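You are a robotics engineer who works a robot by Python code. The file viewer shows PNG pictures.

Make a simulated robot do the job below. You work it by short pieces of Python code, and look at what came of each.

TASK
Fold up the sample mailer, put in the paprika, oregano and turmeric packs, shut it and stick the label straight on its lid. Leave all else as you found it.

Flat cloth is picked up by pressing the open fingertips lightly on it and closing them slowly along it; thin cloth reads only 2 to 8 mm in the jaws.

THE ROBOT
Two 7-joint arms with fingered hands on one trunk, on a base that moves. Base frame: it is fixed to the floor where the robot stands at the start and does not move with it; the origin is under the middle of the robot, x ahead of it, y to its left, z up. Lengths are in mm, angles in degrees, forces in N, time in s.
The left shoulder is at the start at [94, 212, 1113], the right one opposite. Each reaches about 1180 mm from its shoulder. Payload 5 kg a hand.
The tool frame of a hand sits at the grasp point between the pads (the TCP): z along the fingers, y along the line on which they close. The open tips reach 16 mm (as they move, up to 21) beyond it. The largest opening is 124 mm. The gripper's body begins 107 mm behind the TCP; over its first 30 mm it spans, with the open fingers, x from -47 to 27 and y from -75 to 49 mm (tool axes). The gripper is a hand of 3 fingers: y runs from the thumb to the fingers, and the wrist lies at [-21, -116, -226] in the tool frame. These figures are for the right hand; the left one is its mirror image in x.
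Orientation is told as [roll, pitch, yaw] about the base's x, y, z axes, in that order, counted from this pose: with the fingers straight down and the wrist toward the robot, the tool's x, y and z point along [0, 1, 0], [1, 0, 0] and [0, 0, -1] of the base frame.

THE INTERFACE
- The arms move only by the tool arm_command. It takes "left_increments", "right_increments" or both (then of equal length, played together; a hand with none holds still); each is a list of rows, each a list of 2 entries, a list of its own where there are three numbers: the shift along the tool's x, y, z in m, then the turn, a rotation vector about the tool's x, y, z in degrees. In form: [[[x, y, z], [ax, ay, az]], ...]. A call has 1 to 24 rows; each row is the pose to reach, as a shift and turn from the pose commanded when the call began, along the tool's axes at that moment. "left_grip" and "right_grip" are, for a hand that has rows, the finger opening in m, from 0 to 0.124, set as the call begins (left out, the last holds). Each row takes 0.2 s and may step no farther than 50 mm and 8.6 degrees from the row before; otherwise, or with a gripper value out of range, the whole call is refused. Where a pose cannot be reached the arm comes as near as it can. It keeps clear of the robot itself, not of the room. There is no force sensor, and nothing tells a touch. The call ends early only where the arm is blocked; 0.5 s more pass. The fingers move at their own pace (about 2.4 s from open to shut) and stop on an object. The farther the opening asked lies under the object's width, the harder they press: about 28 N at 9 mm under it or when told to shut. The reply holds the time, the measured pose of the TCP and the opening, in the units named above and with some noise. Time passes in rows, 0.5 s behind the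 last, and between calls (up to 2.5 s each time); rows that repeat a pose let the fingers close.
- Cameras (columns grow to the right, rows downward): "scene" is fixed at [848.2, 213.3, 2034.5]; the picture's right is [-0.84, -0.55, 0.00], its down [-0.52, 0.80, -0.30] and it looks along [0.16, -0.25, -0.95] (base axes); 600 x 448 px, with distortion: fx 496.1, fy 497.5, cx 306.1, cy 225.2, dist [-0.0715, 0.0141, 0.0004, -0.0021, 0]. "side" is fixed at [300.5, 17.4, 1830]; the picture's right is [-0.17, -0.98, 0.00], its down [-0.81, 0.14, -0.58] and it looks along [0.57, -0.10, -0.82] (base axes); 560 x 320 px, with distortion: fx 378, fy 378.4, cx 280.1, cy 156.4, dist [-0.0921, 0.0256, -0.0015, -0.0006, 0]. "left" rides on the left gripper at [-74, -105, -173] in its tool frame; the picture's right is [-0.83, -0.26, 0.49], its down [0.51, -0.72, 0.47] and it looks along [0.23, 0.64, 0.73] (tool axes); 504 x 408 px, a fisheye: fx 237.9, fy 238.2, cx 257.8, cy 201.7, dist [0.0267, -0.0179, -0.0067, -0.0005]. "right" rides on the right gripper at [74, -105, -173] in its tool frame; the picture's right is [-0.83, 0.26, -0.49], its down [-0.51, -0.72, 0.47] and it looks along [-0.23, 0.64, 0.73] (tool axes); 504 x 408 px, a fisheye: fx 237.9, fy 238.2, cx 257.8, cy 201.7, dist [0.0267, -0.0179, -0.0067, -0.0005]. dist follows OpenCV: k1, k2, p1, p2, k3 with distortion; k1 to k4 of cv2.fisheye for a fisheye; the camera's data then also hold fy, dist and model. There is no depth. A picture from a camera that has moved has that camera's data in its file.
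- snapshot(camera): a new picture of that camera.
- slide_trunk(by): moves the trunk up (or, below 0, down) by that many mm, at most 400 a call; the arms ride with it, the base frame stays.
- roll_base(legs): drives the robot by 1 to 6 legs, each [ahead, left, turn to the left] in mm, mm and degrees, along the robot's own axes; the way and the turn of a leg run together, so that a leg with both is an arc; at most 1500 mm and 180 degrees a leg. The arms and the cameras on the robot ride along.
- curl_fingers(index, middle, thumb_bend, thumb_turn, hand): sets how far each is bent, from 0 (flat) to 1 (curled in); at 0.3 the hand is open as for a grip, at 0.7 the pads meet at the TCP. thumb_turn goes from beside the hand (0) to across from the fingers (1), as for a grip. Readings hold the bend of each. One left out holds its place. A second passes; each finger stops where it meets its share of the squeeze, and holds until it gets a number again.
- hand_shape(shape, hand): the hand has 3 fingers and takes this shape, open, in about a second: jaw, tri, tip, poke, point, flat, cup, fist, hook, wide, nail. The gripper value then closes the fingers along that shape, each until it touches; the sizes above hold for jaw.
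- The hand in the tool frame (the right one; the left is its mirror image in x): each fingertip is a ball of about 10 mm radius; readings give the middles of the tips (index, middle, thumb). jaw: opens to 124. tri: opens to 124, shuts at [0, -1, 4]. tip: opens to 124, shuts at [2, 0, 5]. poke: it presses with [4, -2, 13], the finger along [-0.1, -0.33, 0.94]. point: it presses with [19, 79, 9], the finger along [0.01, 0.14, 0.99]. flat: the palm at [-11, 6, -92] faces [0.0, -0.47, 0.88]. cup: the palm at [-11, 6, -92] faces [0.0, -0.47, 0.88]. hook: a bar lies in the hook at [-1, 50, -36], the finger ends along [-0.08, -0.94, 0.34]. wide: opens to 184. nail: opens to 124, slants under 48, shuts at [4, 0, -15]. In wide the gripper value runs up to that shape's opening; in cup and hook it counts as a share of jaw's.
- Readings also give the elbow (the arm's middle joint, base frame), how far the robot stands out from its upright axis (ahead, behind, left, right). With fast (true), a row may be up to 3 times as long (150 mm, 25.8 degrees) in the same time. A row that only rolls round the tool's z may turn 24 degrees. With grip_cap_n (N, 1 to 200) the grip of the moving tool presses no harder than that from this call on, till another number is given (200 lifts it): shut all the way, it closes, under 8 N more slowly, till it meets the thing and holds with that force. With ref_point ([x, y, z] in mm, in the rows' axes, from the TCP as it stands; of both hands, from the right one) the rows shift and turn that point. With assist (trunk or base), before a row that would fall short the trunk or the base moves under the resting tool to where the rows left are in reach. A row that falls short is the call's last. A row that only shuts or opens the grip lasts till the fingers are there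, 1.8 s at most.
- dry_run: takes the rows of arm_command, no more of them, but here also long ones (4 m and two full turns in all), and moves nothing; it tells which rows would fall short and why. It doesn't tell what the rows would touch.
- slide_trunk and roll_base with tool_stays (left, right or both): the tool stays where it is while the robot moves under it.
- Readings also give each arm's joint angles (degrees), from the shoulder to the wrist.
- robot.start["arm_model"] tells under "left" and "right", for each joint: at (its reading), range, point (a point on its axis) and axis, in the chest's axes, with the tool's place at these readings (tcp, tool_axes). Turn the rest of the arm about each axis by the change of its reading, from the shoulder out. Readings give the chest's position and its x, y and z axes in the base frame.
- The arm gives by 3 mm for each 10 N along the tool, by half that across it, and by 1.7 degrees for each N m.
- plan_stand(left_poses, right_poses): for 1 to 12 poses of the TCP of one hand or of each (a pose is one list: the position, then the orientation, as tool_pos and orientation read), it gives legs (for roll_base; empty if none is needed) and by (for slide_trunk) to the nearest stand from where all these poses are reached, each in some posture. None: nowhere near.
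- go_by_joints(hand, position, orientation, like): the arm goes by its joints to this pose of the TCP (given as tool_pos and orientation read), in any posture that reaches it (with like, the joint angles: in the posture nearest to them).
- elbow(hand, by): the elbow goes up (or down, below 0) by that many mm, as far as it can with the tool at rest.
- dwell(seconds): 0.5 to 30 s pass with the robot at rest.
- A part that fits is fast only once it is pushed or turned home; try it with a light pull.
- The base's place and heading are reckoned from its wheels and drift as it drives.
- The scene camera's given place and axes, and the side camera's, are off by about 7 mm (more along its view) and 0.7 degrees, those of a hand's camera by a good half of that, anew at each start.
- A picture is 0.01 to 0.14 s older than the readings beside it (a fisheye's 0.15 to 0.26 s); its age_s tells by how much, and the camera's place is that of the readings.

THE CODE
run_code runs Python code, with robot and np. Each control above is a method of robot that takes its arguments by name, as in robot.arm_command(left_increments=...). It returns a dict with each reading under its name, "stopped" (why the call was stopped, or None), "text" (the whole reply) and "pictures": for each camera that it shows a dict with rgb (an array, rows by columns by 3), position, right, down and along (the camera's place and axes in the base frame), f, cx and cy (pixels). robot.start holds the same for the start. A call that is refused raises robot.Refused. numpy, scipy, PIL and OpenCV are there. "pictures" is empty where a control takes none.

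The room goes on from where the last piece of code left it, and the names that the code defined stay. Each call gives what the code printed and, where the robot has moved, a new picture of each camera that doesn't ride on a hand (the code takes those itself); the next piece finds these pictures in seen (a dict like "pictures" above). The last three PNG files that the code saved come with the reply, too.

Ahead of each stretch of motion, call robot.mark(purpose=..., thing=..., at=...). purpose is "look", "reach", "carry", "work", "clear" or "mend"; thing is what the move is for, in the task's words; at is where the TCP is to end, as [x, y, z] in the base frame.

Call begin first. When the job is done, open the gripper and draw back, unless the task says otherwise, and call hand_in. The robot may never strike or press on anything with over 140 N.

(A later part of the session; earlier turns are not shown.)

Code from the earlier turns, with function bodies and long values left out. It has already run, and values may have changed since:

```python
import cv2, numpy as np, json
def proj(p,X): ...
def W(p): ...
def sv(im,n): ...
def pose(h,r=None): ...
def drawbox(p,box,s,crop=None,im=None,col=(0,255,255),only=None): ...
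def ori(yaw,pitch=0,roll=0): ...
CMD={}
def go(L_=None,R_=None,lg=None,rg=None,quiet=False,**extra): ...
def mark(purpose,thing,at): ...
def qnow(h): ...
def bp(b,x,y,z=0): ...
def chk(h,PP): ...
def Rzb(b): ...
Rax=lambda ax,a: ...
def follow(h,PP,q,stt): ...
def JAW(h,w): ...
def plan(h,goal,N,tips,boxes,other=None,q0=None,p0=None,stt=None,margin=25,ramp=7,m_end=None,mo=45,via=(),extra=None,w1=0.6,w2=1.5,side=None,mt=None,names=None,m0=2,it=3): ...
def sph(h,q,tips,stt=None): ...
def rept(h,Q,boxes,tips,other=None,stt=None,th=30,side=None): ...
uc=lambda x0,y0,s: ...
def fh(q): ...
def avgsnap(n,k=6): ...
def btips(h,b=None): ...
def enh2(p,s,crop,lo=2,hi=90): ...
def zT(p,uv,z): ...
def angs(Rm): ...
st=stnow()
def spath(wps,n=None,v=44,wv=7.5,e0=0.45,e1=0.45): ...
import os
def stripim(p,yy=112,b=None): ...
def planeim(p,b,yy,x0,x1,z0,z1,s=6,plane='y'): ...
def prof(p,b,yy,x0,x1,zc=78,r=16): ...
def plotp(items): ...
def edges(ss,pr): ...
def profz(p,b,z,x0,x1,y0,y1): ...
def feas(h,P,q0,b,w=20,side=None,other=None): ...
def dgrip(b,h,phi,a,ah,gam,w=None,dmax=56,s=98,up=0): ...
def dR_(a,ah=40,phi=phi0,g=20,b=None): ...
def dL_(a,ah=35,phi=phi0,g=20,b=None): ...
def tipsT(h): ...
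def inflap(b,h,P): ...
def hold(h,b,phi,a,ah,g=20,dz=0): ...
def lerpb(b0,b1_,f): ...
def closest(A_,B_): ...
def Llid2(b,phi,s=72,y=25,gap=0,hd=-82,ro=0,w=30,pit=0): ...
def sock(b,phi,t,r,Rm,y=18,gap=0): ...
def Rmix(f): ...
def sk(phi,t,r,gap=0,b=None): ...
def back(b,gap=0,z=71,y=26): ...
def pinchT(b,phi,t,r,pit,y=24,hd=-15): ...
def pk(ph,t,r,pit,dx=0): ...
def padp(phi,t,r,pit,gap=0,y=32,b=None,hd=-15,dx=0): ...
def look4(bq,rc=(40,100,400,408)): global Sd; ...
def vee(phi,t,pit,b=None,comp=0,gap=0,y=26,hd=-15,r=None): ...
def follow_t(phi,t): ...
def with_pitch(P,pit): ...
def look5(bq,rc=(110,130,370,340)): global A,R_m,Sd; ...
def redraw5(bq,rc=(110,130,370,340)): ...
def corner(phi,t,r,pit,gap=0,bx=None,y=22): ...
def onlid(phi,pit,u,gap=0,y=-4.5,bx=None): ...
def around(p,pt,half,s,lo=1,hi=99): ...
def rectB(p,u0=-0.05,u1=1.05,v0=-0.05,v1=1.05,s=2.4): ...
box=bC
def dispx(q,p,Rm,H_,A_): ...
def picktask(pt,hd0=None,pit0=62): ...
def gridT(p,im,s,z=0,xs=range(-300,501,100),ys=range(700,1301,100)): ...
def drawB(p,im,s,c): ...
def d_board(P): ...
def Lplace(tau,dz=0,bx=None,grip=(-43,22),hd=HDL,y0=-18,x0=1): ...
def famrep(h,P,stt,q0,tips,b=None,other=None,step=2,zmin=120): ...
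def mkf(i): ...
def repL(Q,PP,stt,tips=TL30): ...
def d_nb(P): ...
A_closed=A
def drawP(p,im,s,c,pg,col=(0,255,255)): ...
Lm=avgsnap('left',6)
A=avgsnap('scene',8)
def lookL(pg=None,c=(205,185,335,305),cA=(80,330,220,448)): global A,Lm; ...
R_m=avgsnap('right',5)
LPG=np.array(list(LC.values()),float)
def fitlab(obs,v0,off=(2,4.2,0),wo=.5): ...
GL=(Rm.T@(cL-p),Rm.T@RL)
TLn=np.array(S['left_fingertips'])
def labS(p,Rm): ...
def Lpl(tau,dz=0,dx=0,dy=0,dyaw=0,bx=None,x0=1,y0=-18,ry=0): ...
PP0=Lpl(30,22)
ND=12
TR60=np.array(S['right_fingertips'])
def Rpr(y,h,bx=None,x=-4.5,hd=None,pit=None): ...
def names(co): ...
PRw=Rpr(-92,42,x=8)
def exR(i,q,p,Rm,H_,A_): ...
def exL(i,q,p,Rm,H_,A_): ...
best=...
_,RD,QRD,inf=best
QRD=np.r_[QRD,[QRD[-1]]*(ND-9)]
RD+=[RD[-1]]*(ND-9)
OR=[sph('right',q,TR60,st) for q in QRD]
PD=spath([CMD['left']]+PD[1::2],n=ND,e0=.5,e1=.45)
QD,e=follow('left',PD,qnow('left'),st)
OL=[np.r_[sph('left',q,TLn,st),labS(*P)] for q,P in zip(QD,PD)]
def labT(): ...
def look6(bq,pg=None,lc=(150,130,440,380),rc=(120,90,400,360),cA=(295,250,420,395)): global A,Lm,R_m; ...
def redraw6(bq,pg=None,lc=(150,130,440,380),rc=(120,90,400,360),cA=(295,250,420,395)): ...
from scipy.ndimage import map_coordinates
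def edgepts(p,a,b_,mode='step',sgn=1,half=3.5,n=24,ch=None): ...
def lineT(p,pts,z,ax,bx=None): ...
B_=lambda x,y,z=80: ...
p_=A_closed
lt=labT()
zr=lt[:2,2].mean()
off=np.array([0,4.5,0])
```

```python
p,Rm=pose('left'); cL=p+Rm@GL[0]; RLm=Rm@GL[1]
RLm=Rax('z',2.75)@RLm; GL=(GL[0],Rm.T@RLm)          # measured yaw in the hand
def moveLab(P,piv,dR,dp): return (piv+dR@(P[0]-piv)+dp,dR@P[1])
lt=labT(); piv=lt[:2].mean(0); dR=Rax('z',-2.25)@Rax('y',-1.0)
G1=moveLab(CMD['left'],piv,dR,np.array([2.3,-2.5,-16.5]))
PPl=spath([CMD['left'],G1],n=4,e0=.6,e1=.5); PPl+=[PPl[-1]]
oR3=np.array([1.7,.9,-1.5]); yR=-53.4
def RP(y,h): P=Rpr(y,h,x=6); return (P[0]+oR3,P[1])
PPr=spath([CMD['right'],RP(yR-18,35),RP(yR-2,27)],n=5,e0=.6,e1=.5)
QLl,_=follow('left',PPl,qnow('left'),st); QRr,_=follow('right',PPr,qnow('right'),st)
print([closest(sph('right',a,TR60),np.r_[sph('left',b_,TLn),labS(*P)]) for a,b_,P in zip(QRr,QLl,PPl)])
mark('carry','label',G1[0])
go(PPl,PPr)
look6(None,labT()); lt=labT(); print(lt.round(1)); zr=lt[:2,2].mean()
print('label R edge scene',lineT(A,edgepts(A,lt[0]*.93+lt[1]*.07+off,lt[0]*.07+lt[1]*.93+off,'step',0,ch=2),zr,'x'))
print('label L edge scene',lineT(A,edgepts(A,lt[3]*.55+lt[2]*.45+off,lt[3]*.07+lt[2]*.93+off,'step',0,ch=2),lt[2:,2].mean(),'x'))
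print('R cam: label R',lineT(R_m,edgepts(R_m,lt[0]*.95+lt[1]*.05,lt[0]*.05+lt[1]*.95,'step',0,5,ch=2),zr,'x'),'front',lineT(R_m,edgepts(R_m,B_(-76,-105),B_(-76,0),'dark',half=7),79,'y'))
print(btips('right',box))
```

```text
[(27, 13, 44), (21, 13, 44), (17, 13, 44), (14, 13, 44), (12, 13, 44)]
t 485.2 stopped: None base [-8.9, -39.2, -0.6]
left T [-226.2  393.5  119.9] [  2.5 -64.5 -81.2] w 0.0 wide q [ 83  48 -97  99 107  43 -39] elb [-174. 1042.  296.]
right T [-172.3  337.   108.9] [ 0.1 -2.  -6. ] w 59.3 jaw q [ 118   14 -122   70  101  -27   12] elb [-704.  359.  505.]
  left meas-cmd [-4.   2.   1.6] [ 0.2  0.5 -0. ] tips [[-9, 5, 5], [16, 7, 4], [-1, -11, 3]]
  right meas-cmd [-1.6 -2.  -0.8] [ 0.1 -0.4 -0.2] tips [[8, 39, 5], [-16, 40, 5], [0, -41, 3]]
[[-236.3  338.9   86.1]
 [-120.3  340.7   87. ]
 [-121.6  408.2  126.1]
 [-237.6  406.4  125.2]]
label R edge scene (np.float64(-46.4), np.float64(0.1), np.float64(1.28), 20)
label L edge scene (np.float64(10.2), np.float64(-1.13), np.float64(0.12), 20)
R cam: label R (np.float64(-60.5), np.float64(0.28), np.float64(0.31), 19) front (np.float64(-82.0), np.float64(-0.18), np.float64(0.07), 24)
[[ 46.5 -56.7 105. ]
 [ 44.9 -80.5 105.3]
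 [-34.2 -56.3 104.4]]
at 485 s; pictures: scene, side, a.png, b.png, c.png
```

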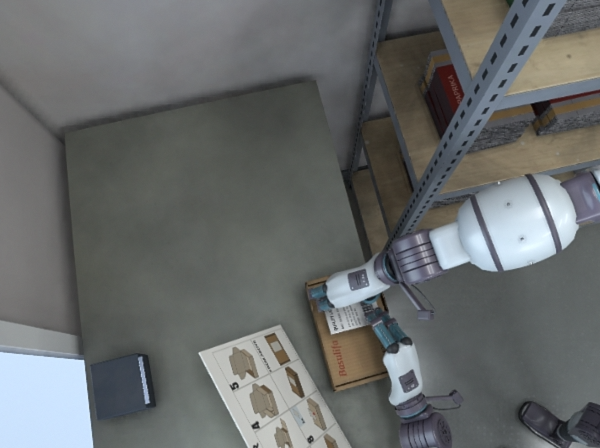

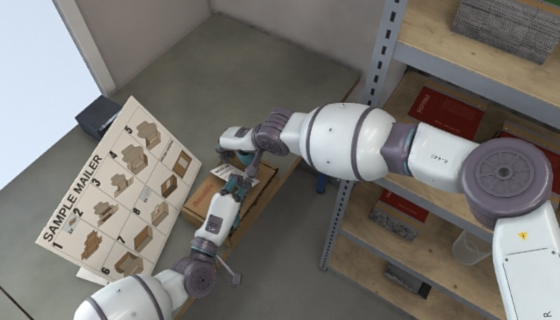

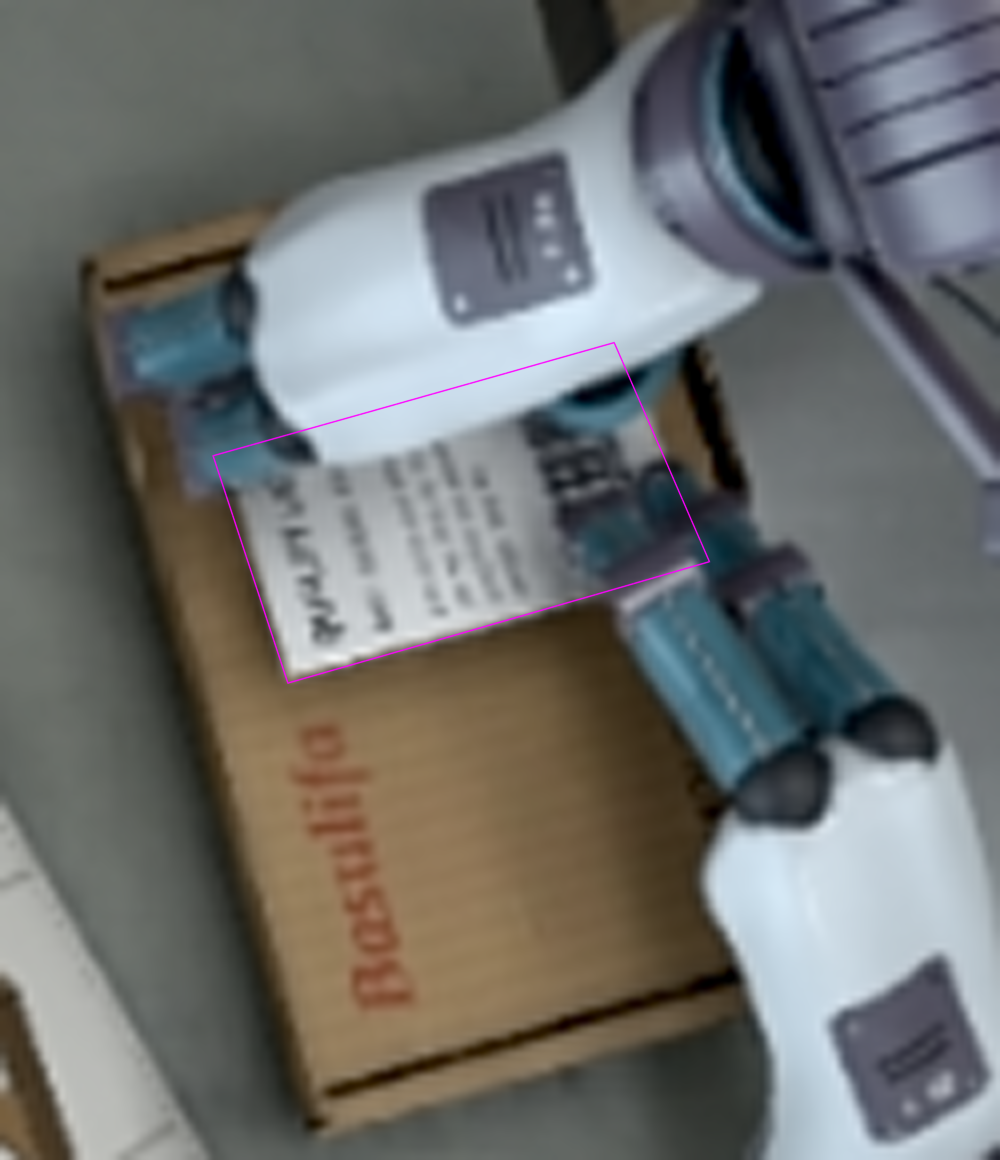

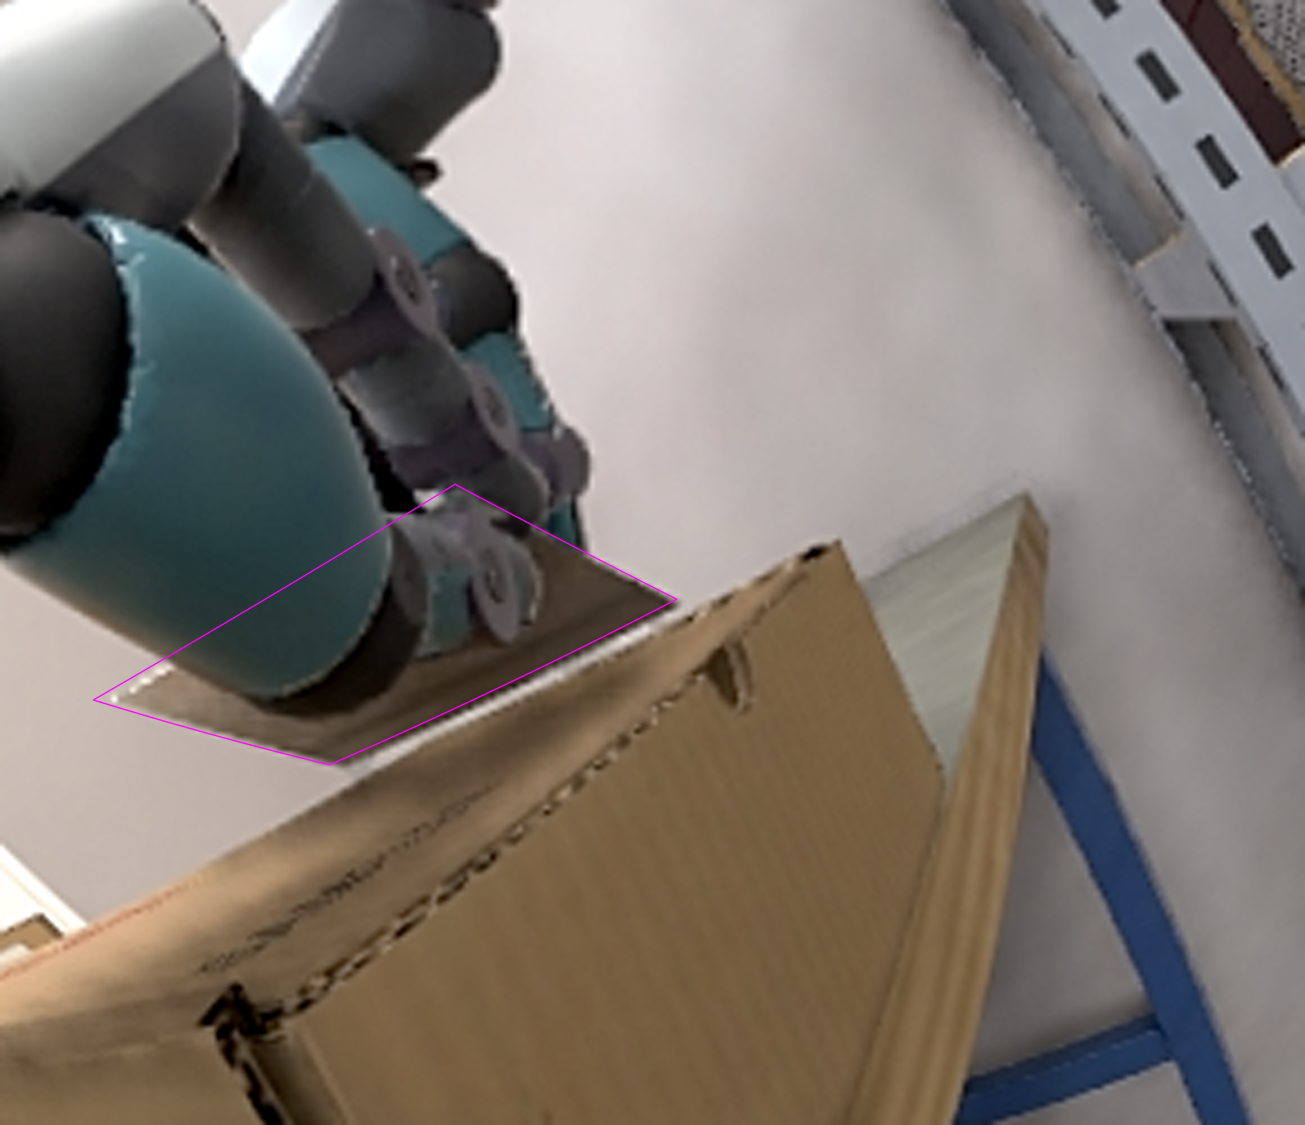

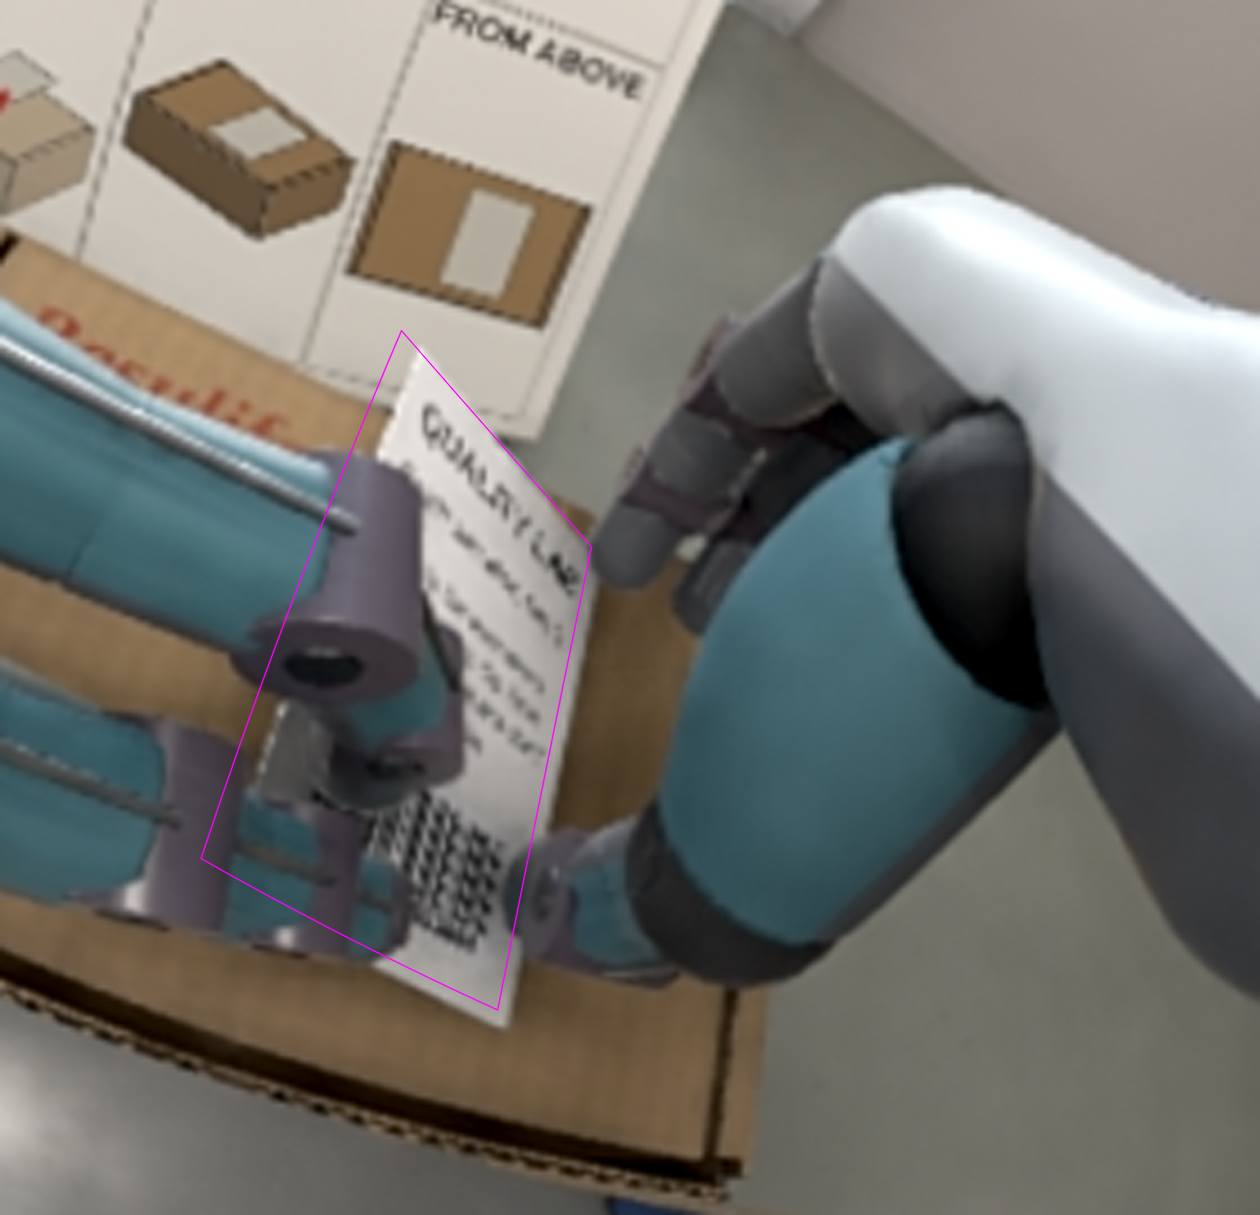

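```python
P0=CMD['left']; P1=CMD['right']
PPl=[(P0[0]+[0,0,-z],P0[1]) for z in (3,6,7.3,7.3,7.3)]
PPr=[(P1[0]+[0,y,-z],P1[1]) for y,z in ((2,2.5),(4,6),(4.5,9),(4.5,11),(4.5,12))]
mark('work','label',PPr[-1][0])
go(PPl,PPr)
look6(None,None); lt=labT(); print(lt.round(1))
print('label L edge scene',lineT(A,edgepts(A,lt[3]*.55+lt[2]*.45,lt[3]*.07+lt[2]*.93,'step',0,ch=2),lt[2:,2].mean(),'x'))
print(btips('right',box),btips('left',box))
```

```text
t 486.8 stopped: None base [-8.9, -39.2, -0.6]
left T [-226.7  392.   111.2] [  2.5 -64.4 -81.3] w 0.0 wide q [ 82  47 -97  98 106  43 -38] elb [-173. 1039.  295.]
right T [-172.5  341.3  101.9] [ 0.1 -2.  -6. ] w 59.5 jaw q [ 118   14 -122   70  100  -26   13] elb [-699.  362.  499.]
  left meas-cmd [-4.4  0.5  0.2] [ 0.3  0.5 -0.1] tips [[-9, 5, 5], [16, 7, 4], [-1, -10, 3]]
  right meas-cmd [-1.9 -2.2  4.2] [ 0.1 -0.4 -0.2] tips [[8, 39, 5], [-16, 40, 5], [-1, -41, 5]]
[[-236.8  337.5   77.3]
 [-120.8  339.1   78.2]
 [-122.   406.5  117.4]
 [-238.   404.9  116.5]]
label L edge scene (np.float64(10.5), np.float64(-1.91), np.float64(0.14), 24)
[[ 46.3 -52.3  98. ]
 [ 44.6 -76.2  98.3]
 [-34.4 -52.8  95.9]] [[-54.9 -12.9 113.1]
 [-30.7  -9.  116.2]
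 [-48.6  -3.2 100.5]]
at 487 s; pictures: scene, side, a.png, b.png, c.png
```

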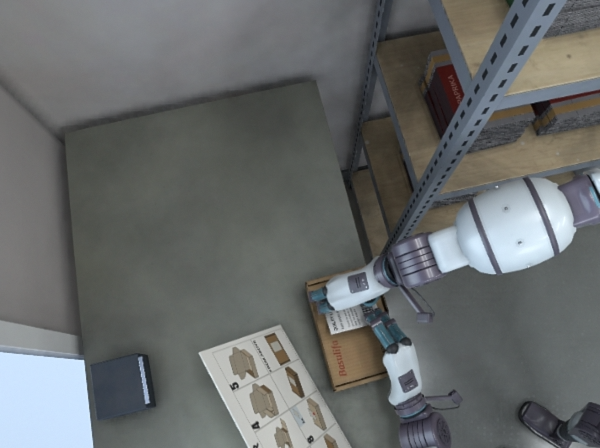

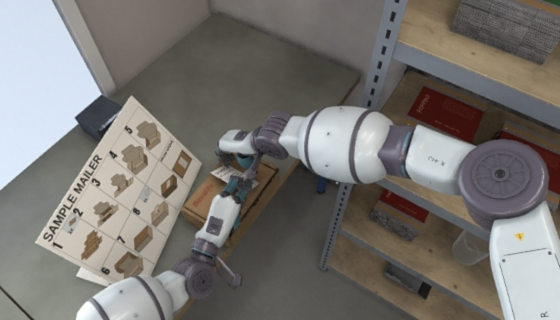

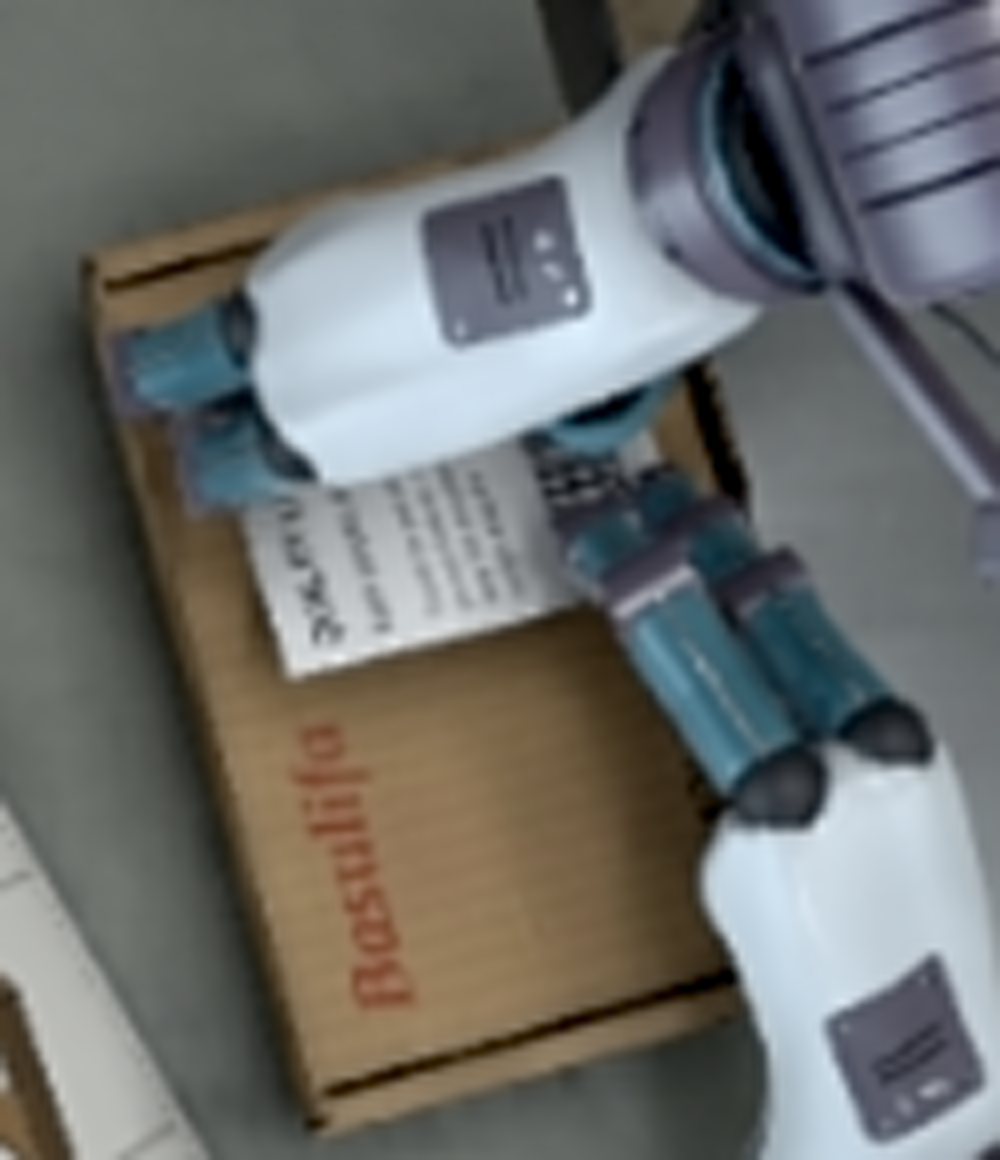

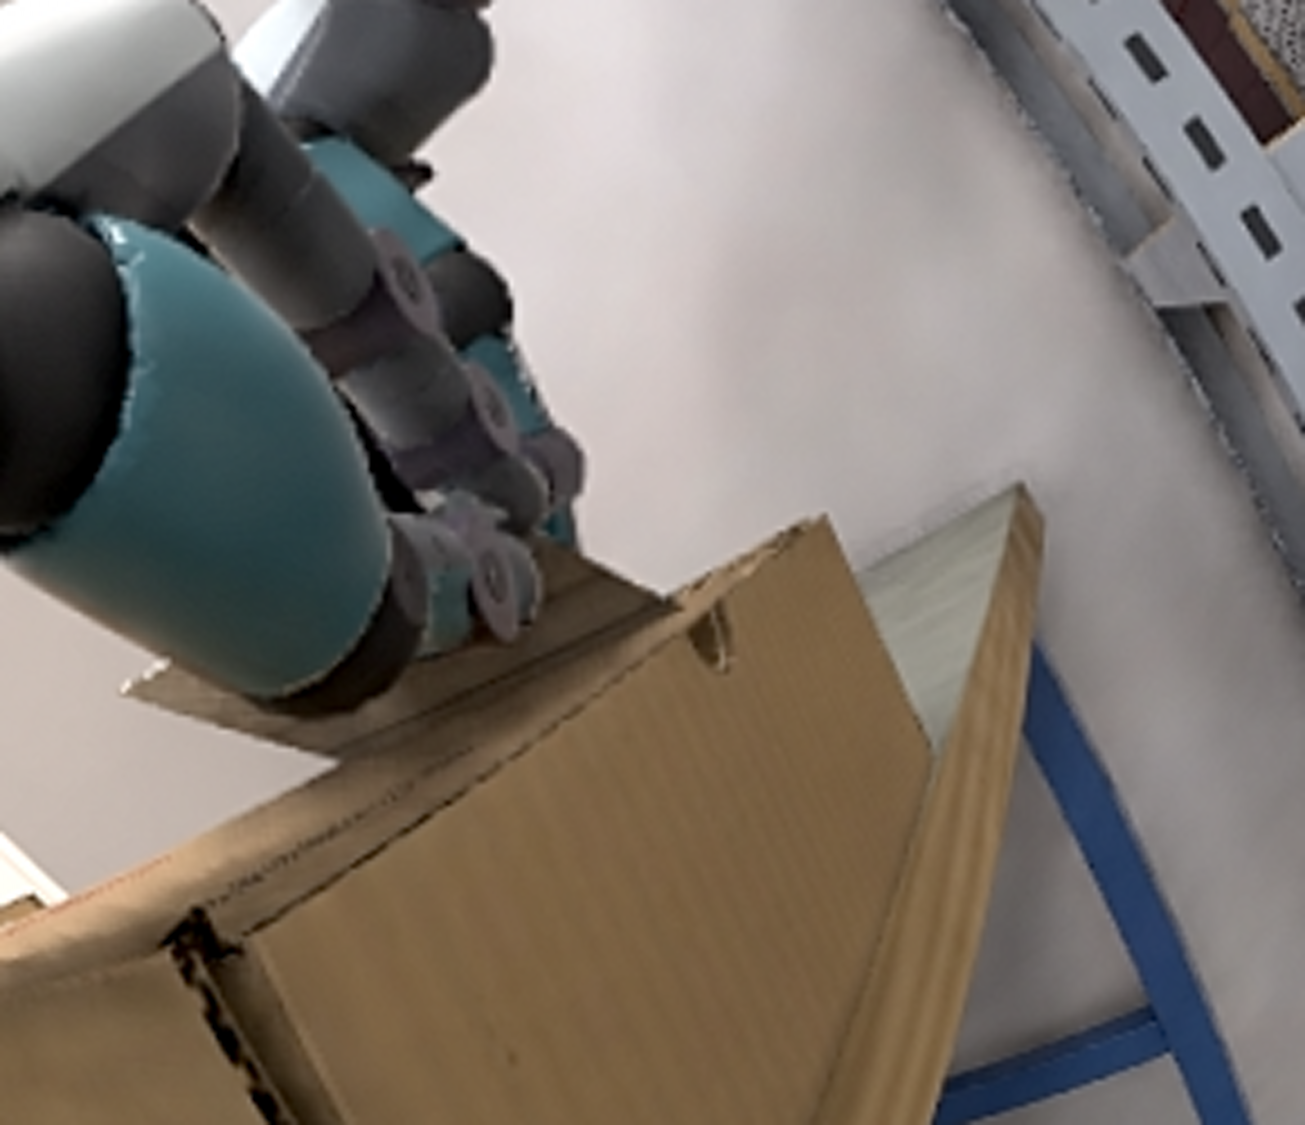

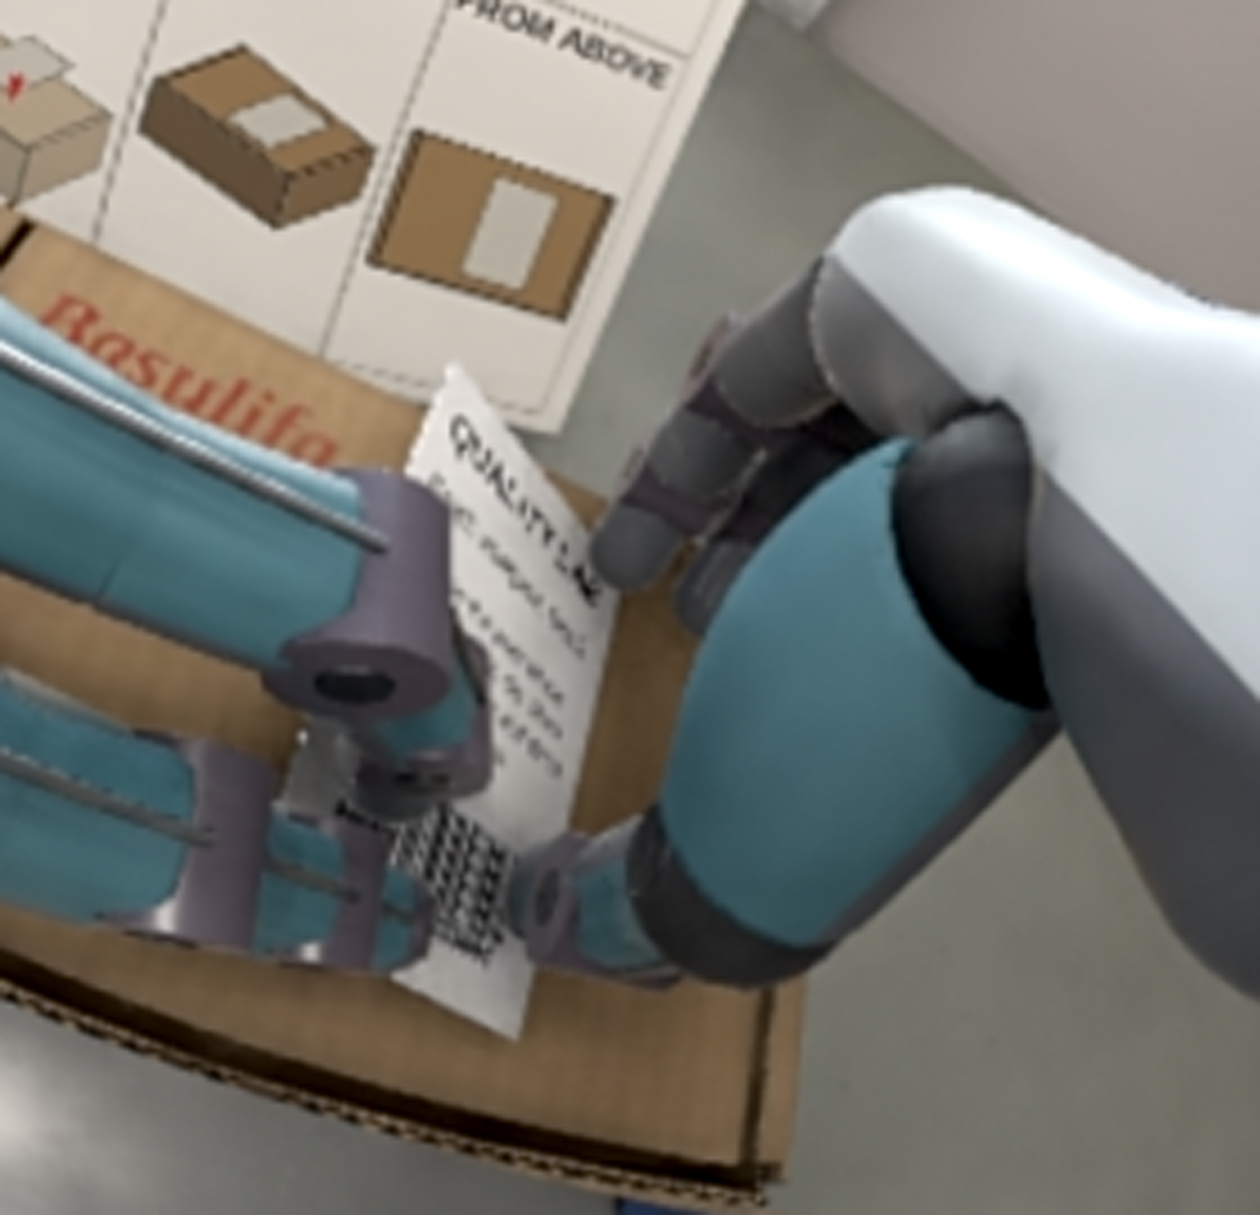

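```python
print('R cam: label R',lineT(R_m,edgepts(R_m,B_(-12,-61),B_(30,-61),'step',0,4,ch=2),80,'x'),'front',lineT(R_m,edgepts(R_m,B_(-76,-105),B_(-76,0),'dark',half=7),79,'y'))
fR=uc(120,90,4.5)
for uv in [(516,1042),(572,815),(618,590)]: print(((np.ravel(zT(R_m,fR(*uv),79.5))-[*box['c'],0])@Rzb(box)).round(1))
fA=uc(295,250,8); fLc=uc(150,130,4.5)
obs=[(R_m,'FR',fR(516,1042),2),(R_m,'BL',fR(452,360),2),(A,'BL',fA(289,679),1),(Lm,'BL',fLc(118,692),0),(Lm,'FR',fLc(684,607),0)]
pts=edgepts(A,lt[3]*.6+lt[2]*.4,lt[3]*.04+lt[2]*.96,'step',0,ch=2,n=30); print('scene L',lineT(A,pts,117,'x'))
for n in 'abc':
    if os.path.exists(n+'.png'): os.remove(n+'.png')
c=(318,300,378,345); im=enh2(A,20,c,1,98)
for u in pts: cv2.circle(im,tuple(((u-c[:2]+.5)*20).astype(int)),2,(255,0,0),-1)
drawP(A,im,20,c,np.array([B_(-58,10.5,117),B_(58,10.5,117)])); sv(im,'a.png')
im=planeim(R_m,box,79.5,-90,90,-130,30,s=6,plane='z'); sv(im,'b.png')
```

```text
R cam: label R (np.float64(-60.3), np.float64(-2.11), np.float64(0.16), 23) front (np.float64(-81.7), np.float64(-0.4), np.float64(0.05), 19)
[-62.6 -58.1  79.5]
[-11.6 -60.8  79.5]
[ 48.9 -61.6  79.5]
scene L (np.float64(10.4), np.float64(-1.69), np.float64(0.16), 29)
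at 487 s; pictures: a.png, b.png
```

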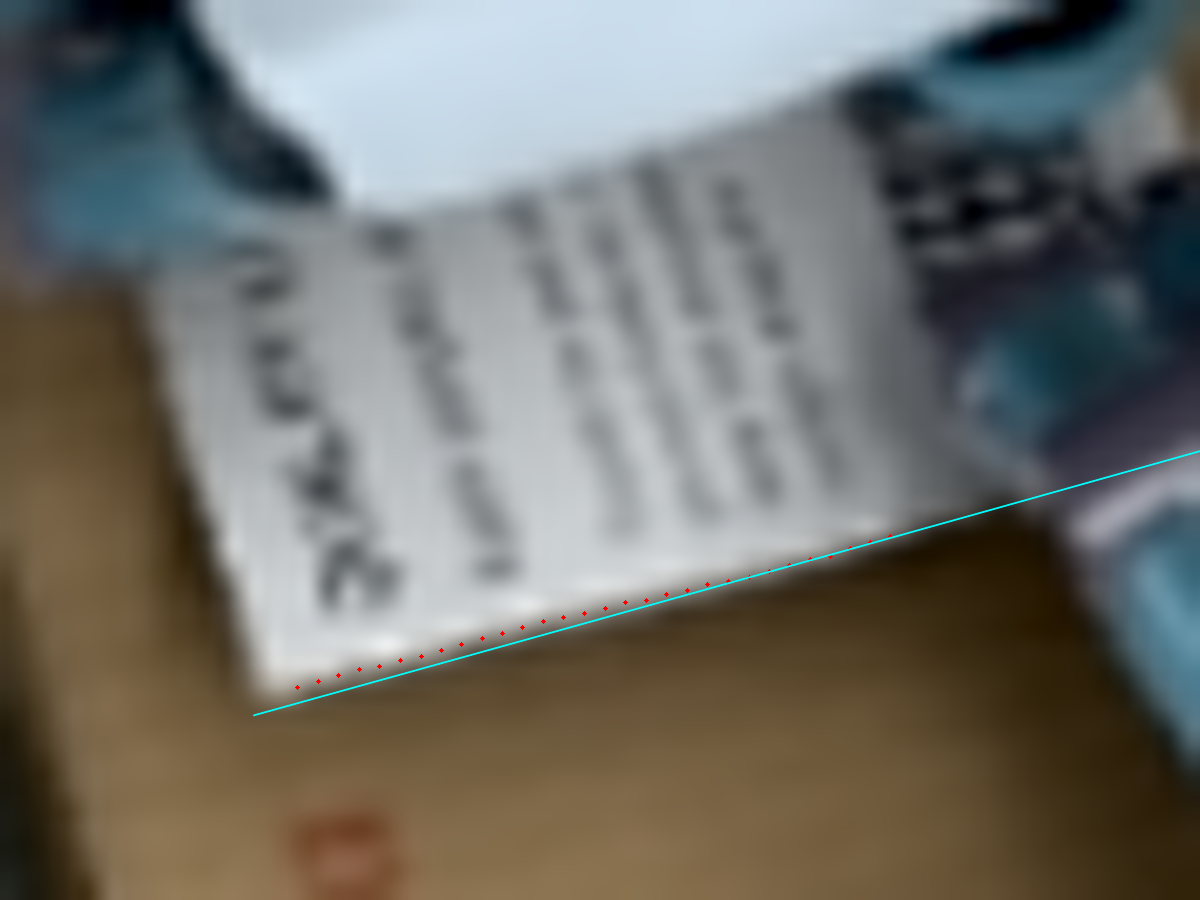

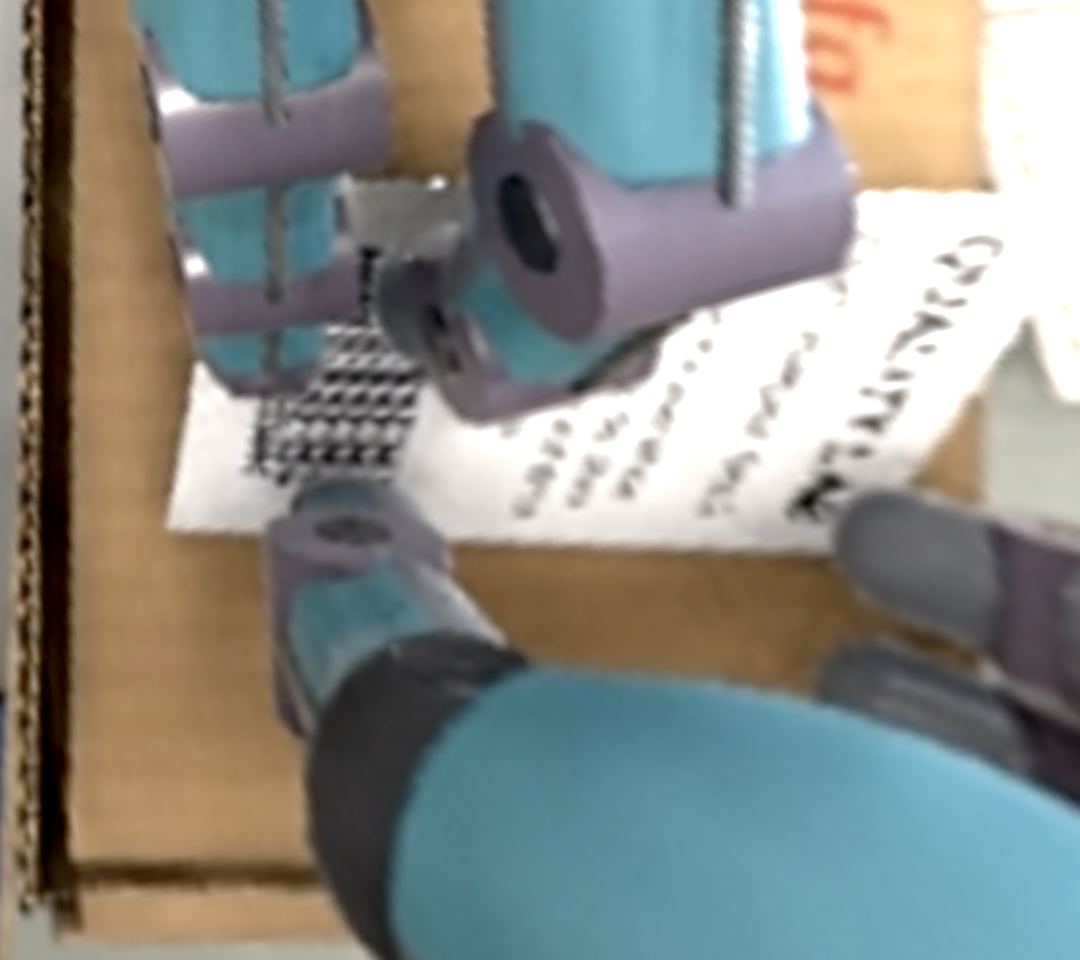

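```python
piv=B_(-48,-8,100); P0=CMD['left']; P1=CMD['right']
PPl=[moveLab(P0,piv,Rax('z',a),np.array([0,-.5,0])*a/2) for a in (1,2.0,2.0)]
PPr=[moveLab(P1,piv,Rax('z',a),np.array([0,-.5,0.8])*a/2) for a in (1,2.0,2.0)]
mark('work','label',PPr[-1][0])
go(PPl,PPr)
A=avgsnap('scene',10); R_m=avgsnap('right',6); Lm=avgsnap('left',5)
def meas():
    print('R cam: label R',lineT(R_m,edgepts(R_m,B_(-12,-60),B_(30,-60),'step',0,5,ch=2),80,'x'),'front',lineT(R_m,edgepts(R_m,B_(-76,-105),B_(-76,0),'dark',half=7),79,'y'))
    print('scene L',lineT(A,edgepts(A,B_(-10,11,117),B_(52,11,117),'step',0,ch=2,n=30),117,'x'),'gapL',lineT(A,edgepts(A,B_(-35,112),B_(68,112),'dark'),79,'x'))
meas(); print(btips('right',box),btips('left',box))
for n in 'abc':
    if os.path.exists(n+'.png'): os.remove(n+'.png')
sv(planeim(R_m,box,79.5,-90,90,-130,30,s=6,plane='z'),'a.png'); sv(enh2(Lm,4.5,(150,130,440,380),1,98),'b.png')
```

```text
t 487.7 stopped: None base [-8.9, -39.2, -0.6]
left T [-228.1  392.3  111.8] [  2.8 -64.4 -79.7] w 0.0 wide q [ 82  47 -96  99 108  45 -41] elb [-175. 1037.  286.]
right T [-171.6  340.8  101.1] [ 0.  -1.8 -3.9] w 60.1 jaw q [ 116   14 -120   69  102  -28    8] elb [-702.  361.  493.]
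  left meas-cmd [-5.8  1.2  0.8] [ 0.3  0.4 -0.2] tips [[-8, 5, 5], [16, 7, 4], [-1, -10, 3]]
  right meas-cmd [-2.5 -4.2  2.6] [-0.  -0.2 -0.2] tips [[10, 39, 5], [-16, 40, 5], [0, -41, 4]]
R cam: label R (np.float64(-57.3), np.float64(-0.19), np.float64(0.1), 21) front (np.float64(-81.7), np.float64(-0.38), np.float64(0.07), 19)
scene L (np.float64(11.6), np.float64(0.28), np.float64(0.25), 30) gapL (np.float64(113.3), np.float64(0.17), np.float64(0.15), 24)
[[ 47.2 -49.9  96.9]
 [ 46.2 -75.3  97.4]
 [-33.2 -54.1  96.1]] [[-55.7 -12.9 113.6]
 [-32.   -8.1 116.9]
 [-50.1  -3.  101.1]]
at 488 s; pictures: scene, side, a.png, b.png
```

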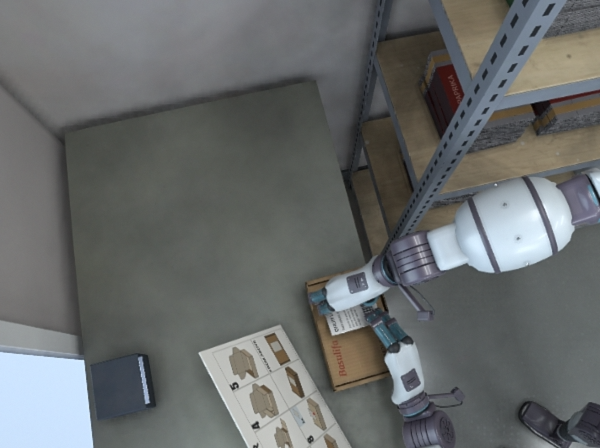

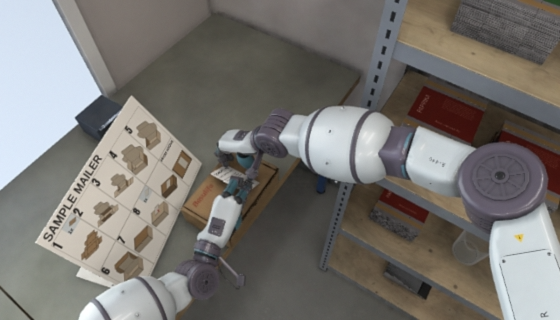

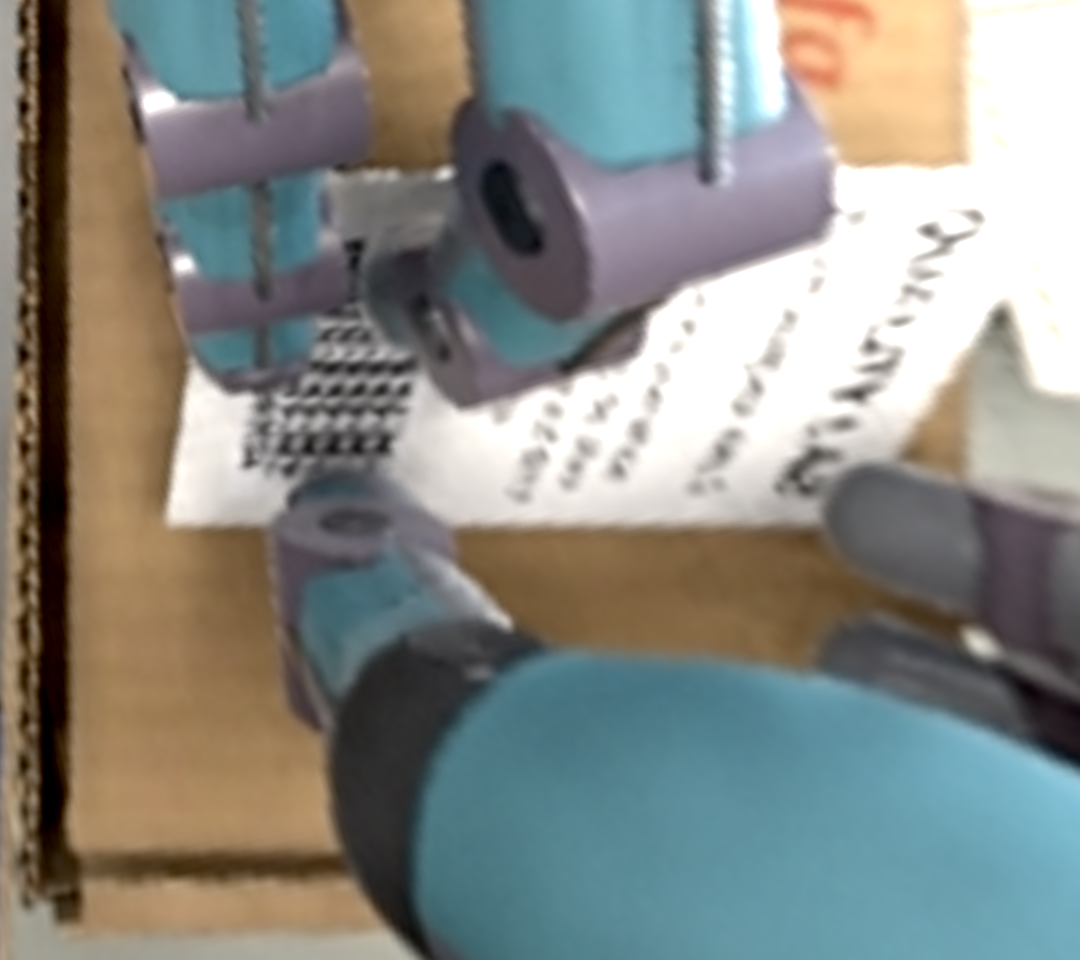

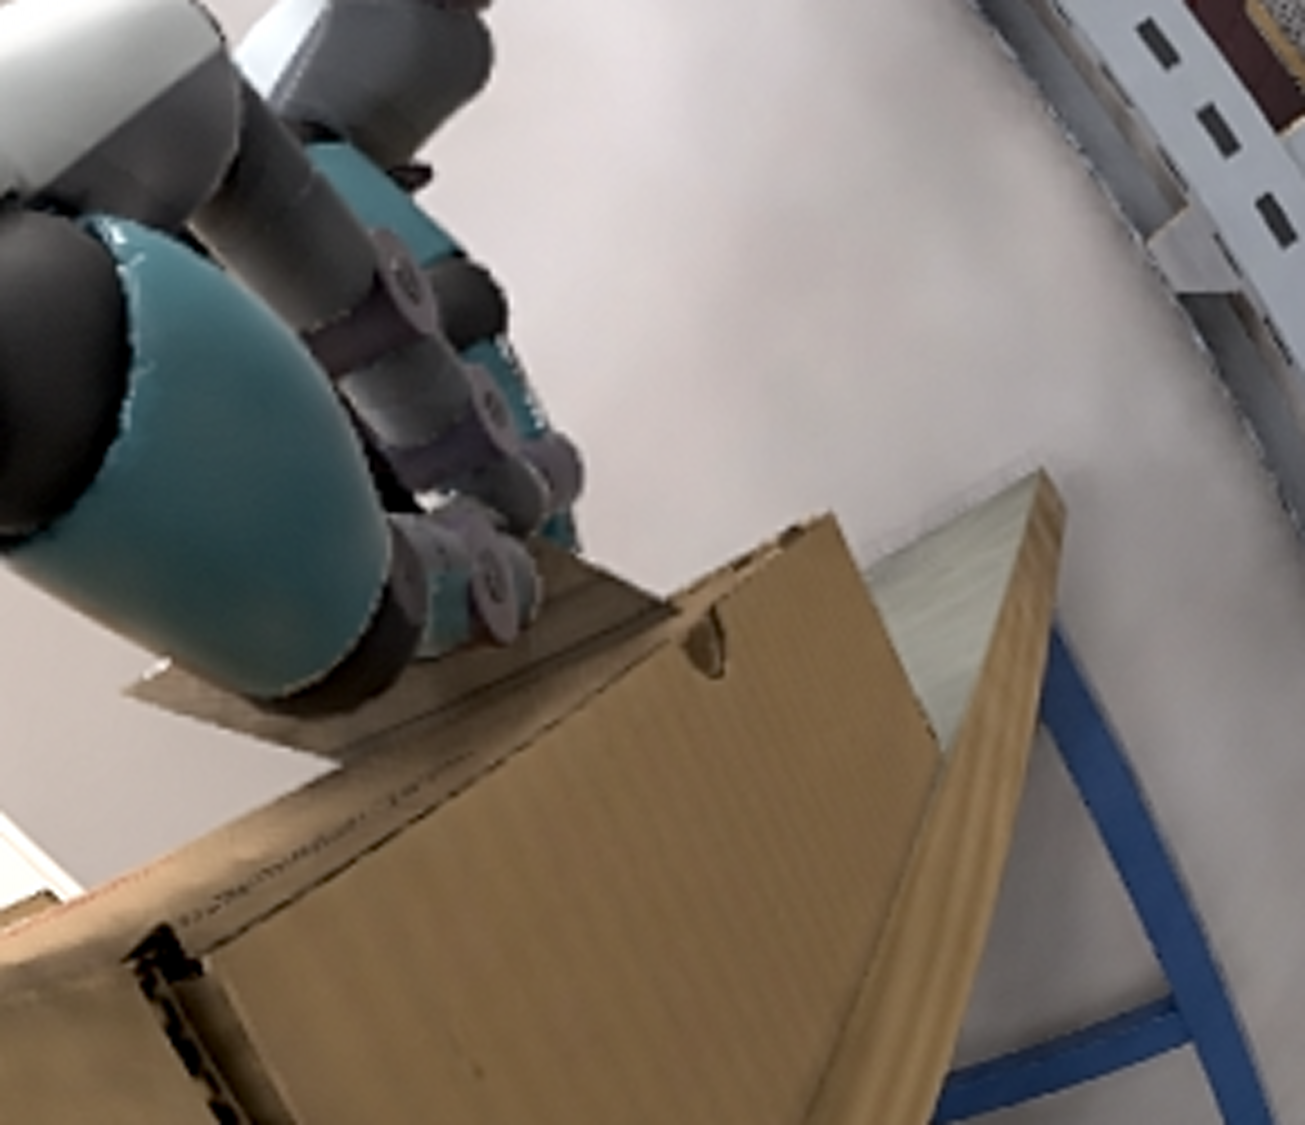

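```python
P0=CMD['left']; P1=CMD['right']; ti=tipsT('right')[0]
PPl=[(P0[0]+[-.15*y,y,z],P0[1]) for y,z in ((0,1.5),(0,2.5),(3,3),(10,3),(19,3),(29,3.5),(39,5),(47,8),(50,10))]
PPr=[moveLab(P1,ti,Rax('y',-a),np.array([0,0,-z])) for a,z in ((.7,1.5),(1,3),(1,3.6),(1,4),(1,4.5),(.8,5.5),(.6,7),(.5,8),(.5,8.3))]
print(np.round(angs(P1[1]),1),np.round(angs(PPr[1][1]),1))
QLl,_=follow('left',PPl,qnow('left'),st); repL(QLl[[0,3,8]],[PPl[0],PPl[3],PPl[8]],st,JAW('left',12))
mark('work','label',PPr[-1][0])
go(PPl,PPr,lg=12)
A=avgsnap('scene',10); R_m=avgsnap('right',6); Lm=avgsnap('left',5)
print(btips('right',box),btips('left',box))
for n in 'abc':
    if os.path.exists(n+'.png'): os.remove(n+'.png')
sv(planeim(R_m,box,79.5,-90,90,-130,50,s=6,plane='z'),'a.png'); sv(enh2(Lm,4.5,(150,130,440,380),1,98),'b.png'); sv(enh2(A,8,(295,250,420,395),1,98),'c.png')
```

```text
[-3.7  1.6 -0. ] [-3.7  2.6 -0.1]
0 [-222, 391, 113] [-77, 65, -2] [82, 47, -96, 99, 108, 45, -41] board:85 table:40 box 4 nb 82 disp 461
1 [-224, 401, 114] [-77, 65, -2] [82, 48, -96, 100, 108, 45, -41] board:88 table:42 box 5 nb 79 disp 463
2 [-230, 441, 121] [-77, 65, -2] [81, 53, -97, 105, 107, 46, -42] board:104 table:50 box 12 nb 73 disp 470
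t 490.0 stopped: None base [-8.9, -39.2, -0.6]
left T [-234.4  443.1  122.4] [  2.7 -64.4 -79.6] w 12.1 wide q [ 81  53 -97 106 108  46 -42] elb [-175. 1087.  301.]
right T [-170.7  342.8   92.2] [-0.2 -2.2 -3.9] w 60.0 jaw q [ 116   14 -121   69  101  -26    9] elb [-704.  360.  486.]
  left meas-cmd [-4.6  2.   1.4] [ 0.3  0.5 -0.2] tips [[-9, 15, 5], [16, 15, 6], [0, -17, 3]]
  right meas-cmd [-1.6 -2.2  2.3] [-0.2 -0.1 -0.2] tips [[8, 40, 5], [-16, 40, 5], [1, -42, 4]]
[[ 48.9 -49.2  88.6]
 [ 47.1 -73.4  88.8]
 [-32.9 -50.5  86.1]] [[-61.4  33.3 133.1]
 [-37.2  38.2 134.1]
 [-55.9  50.3 105.8]]
at 490 s; pictures: scene, side, a.png, b.png, c.png
```

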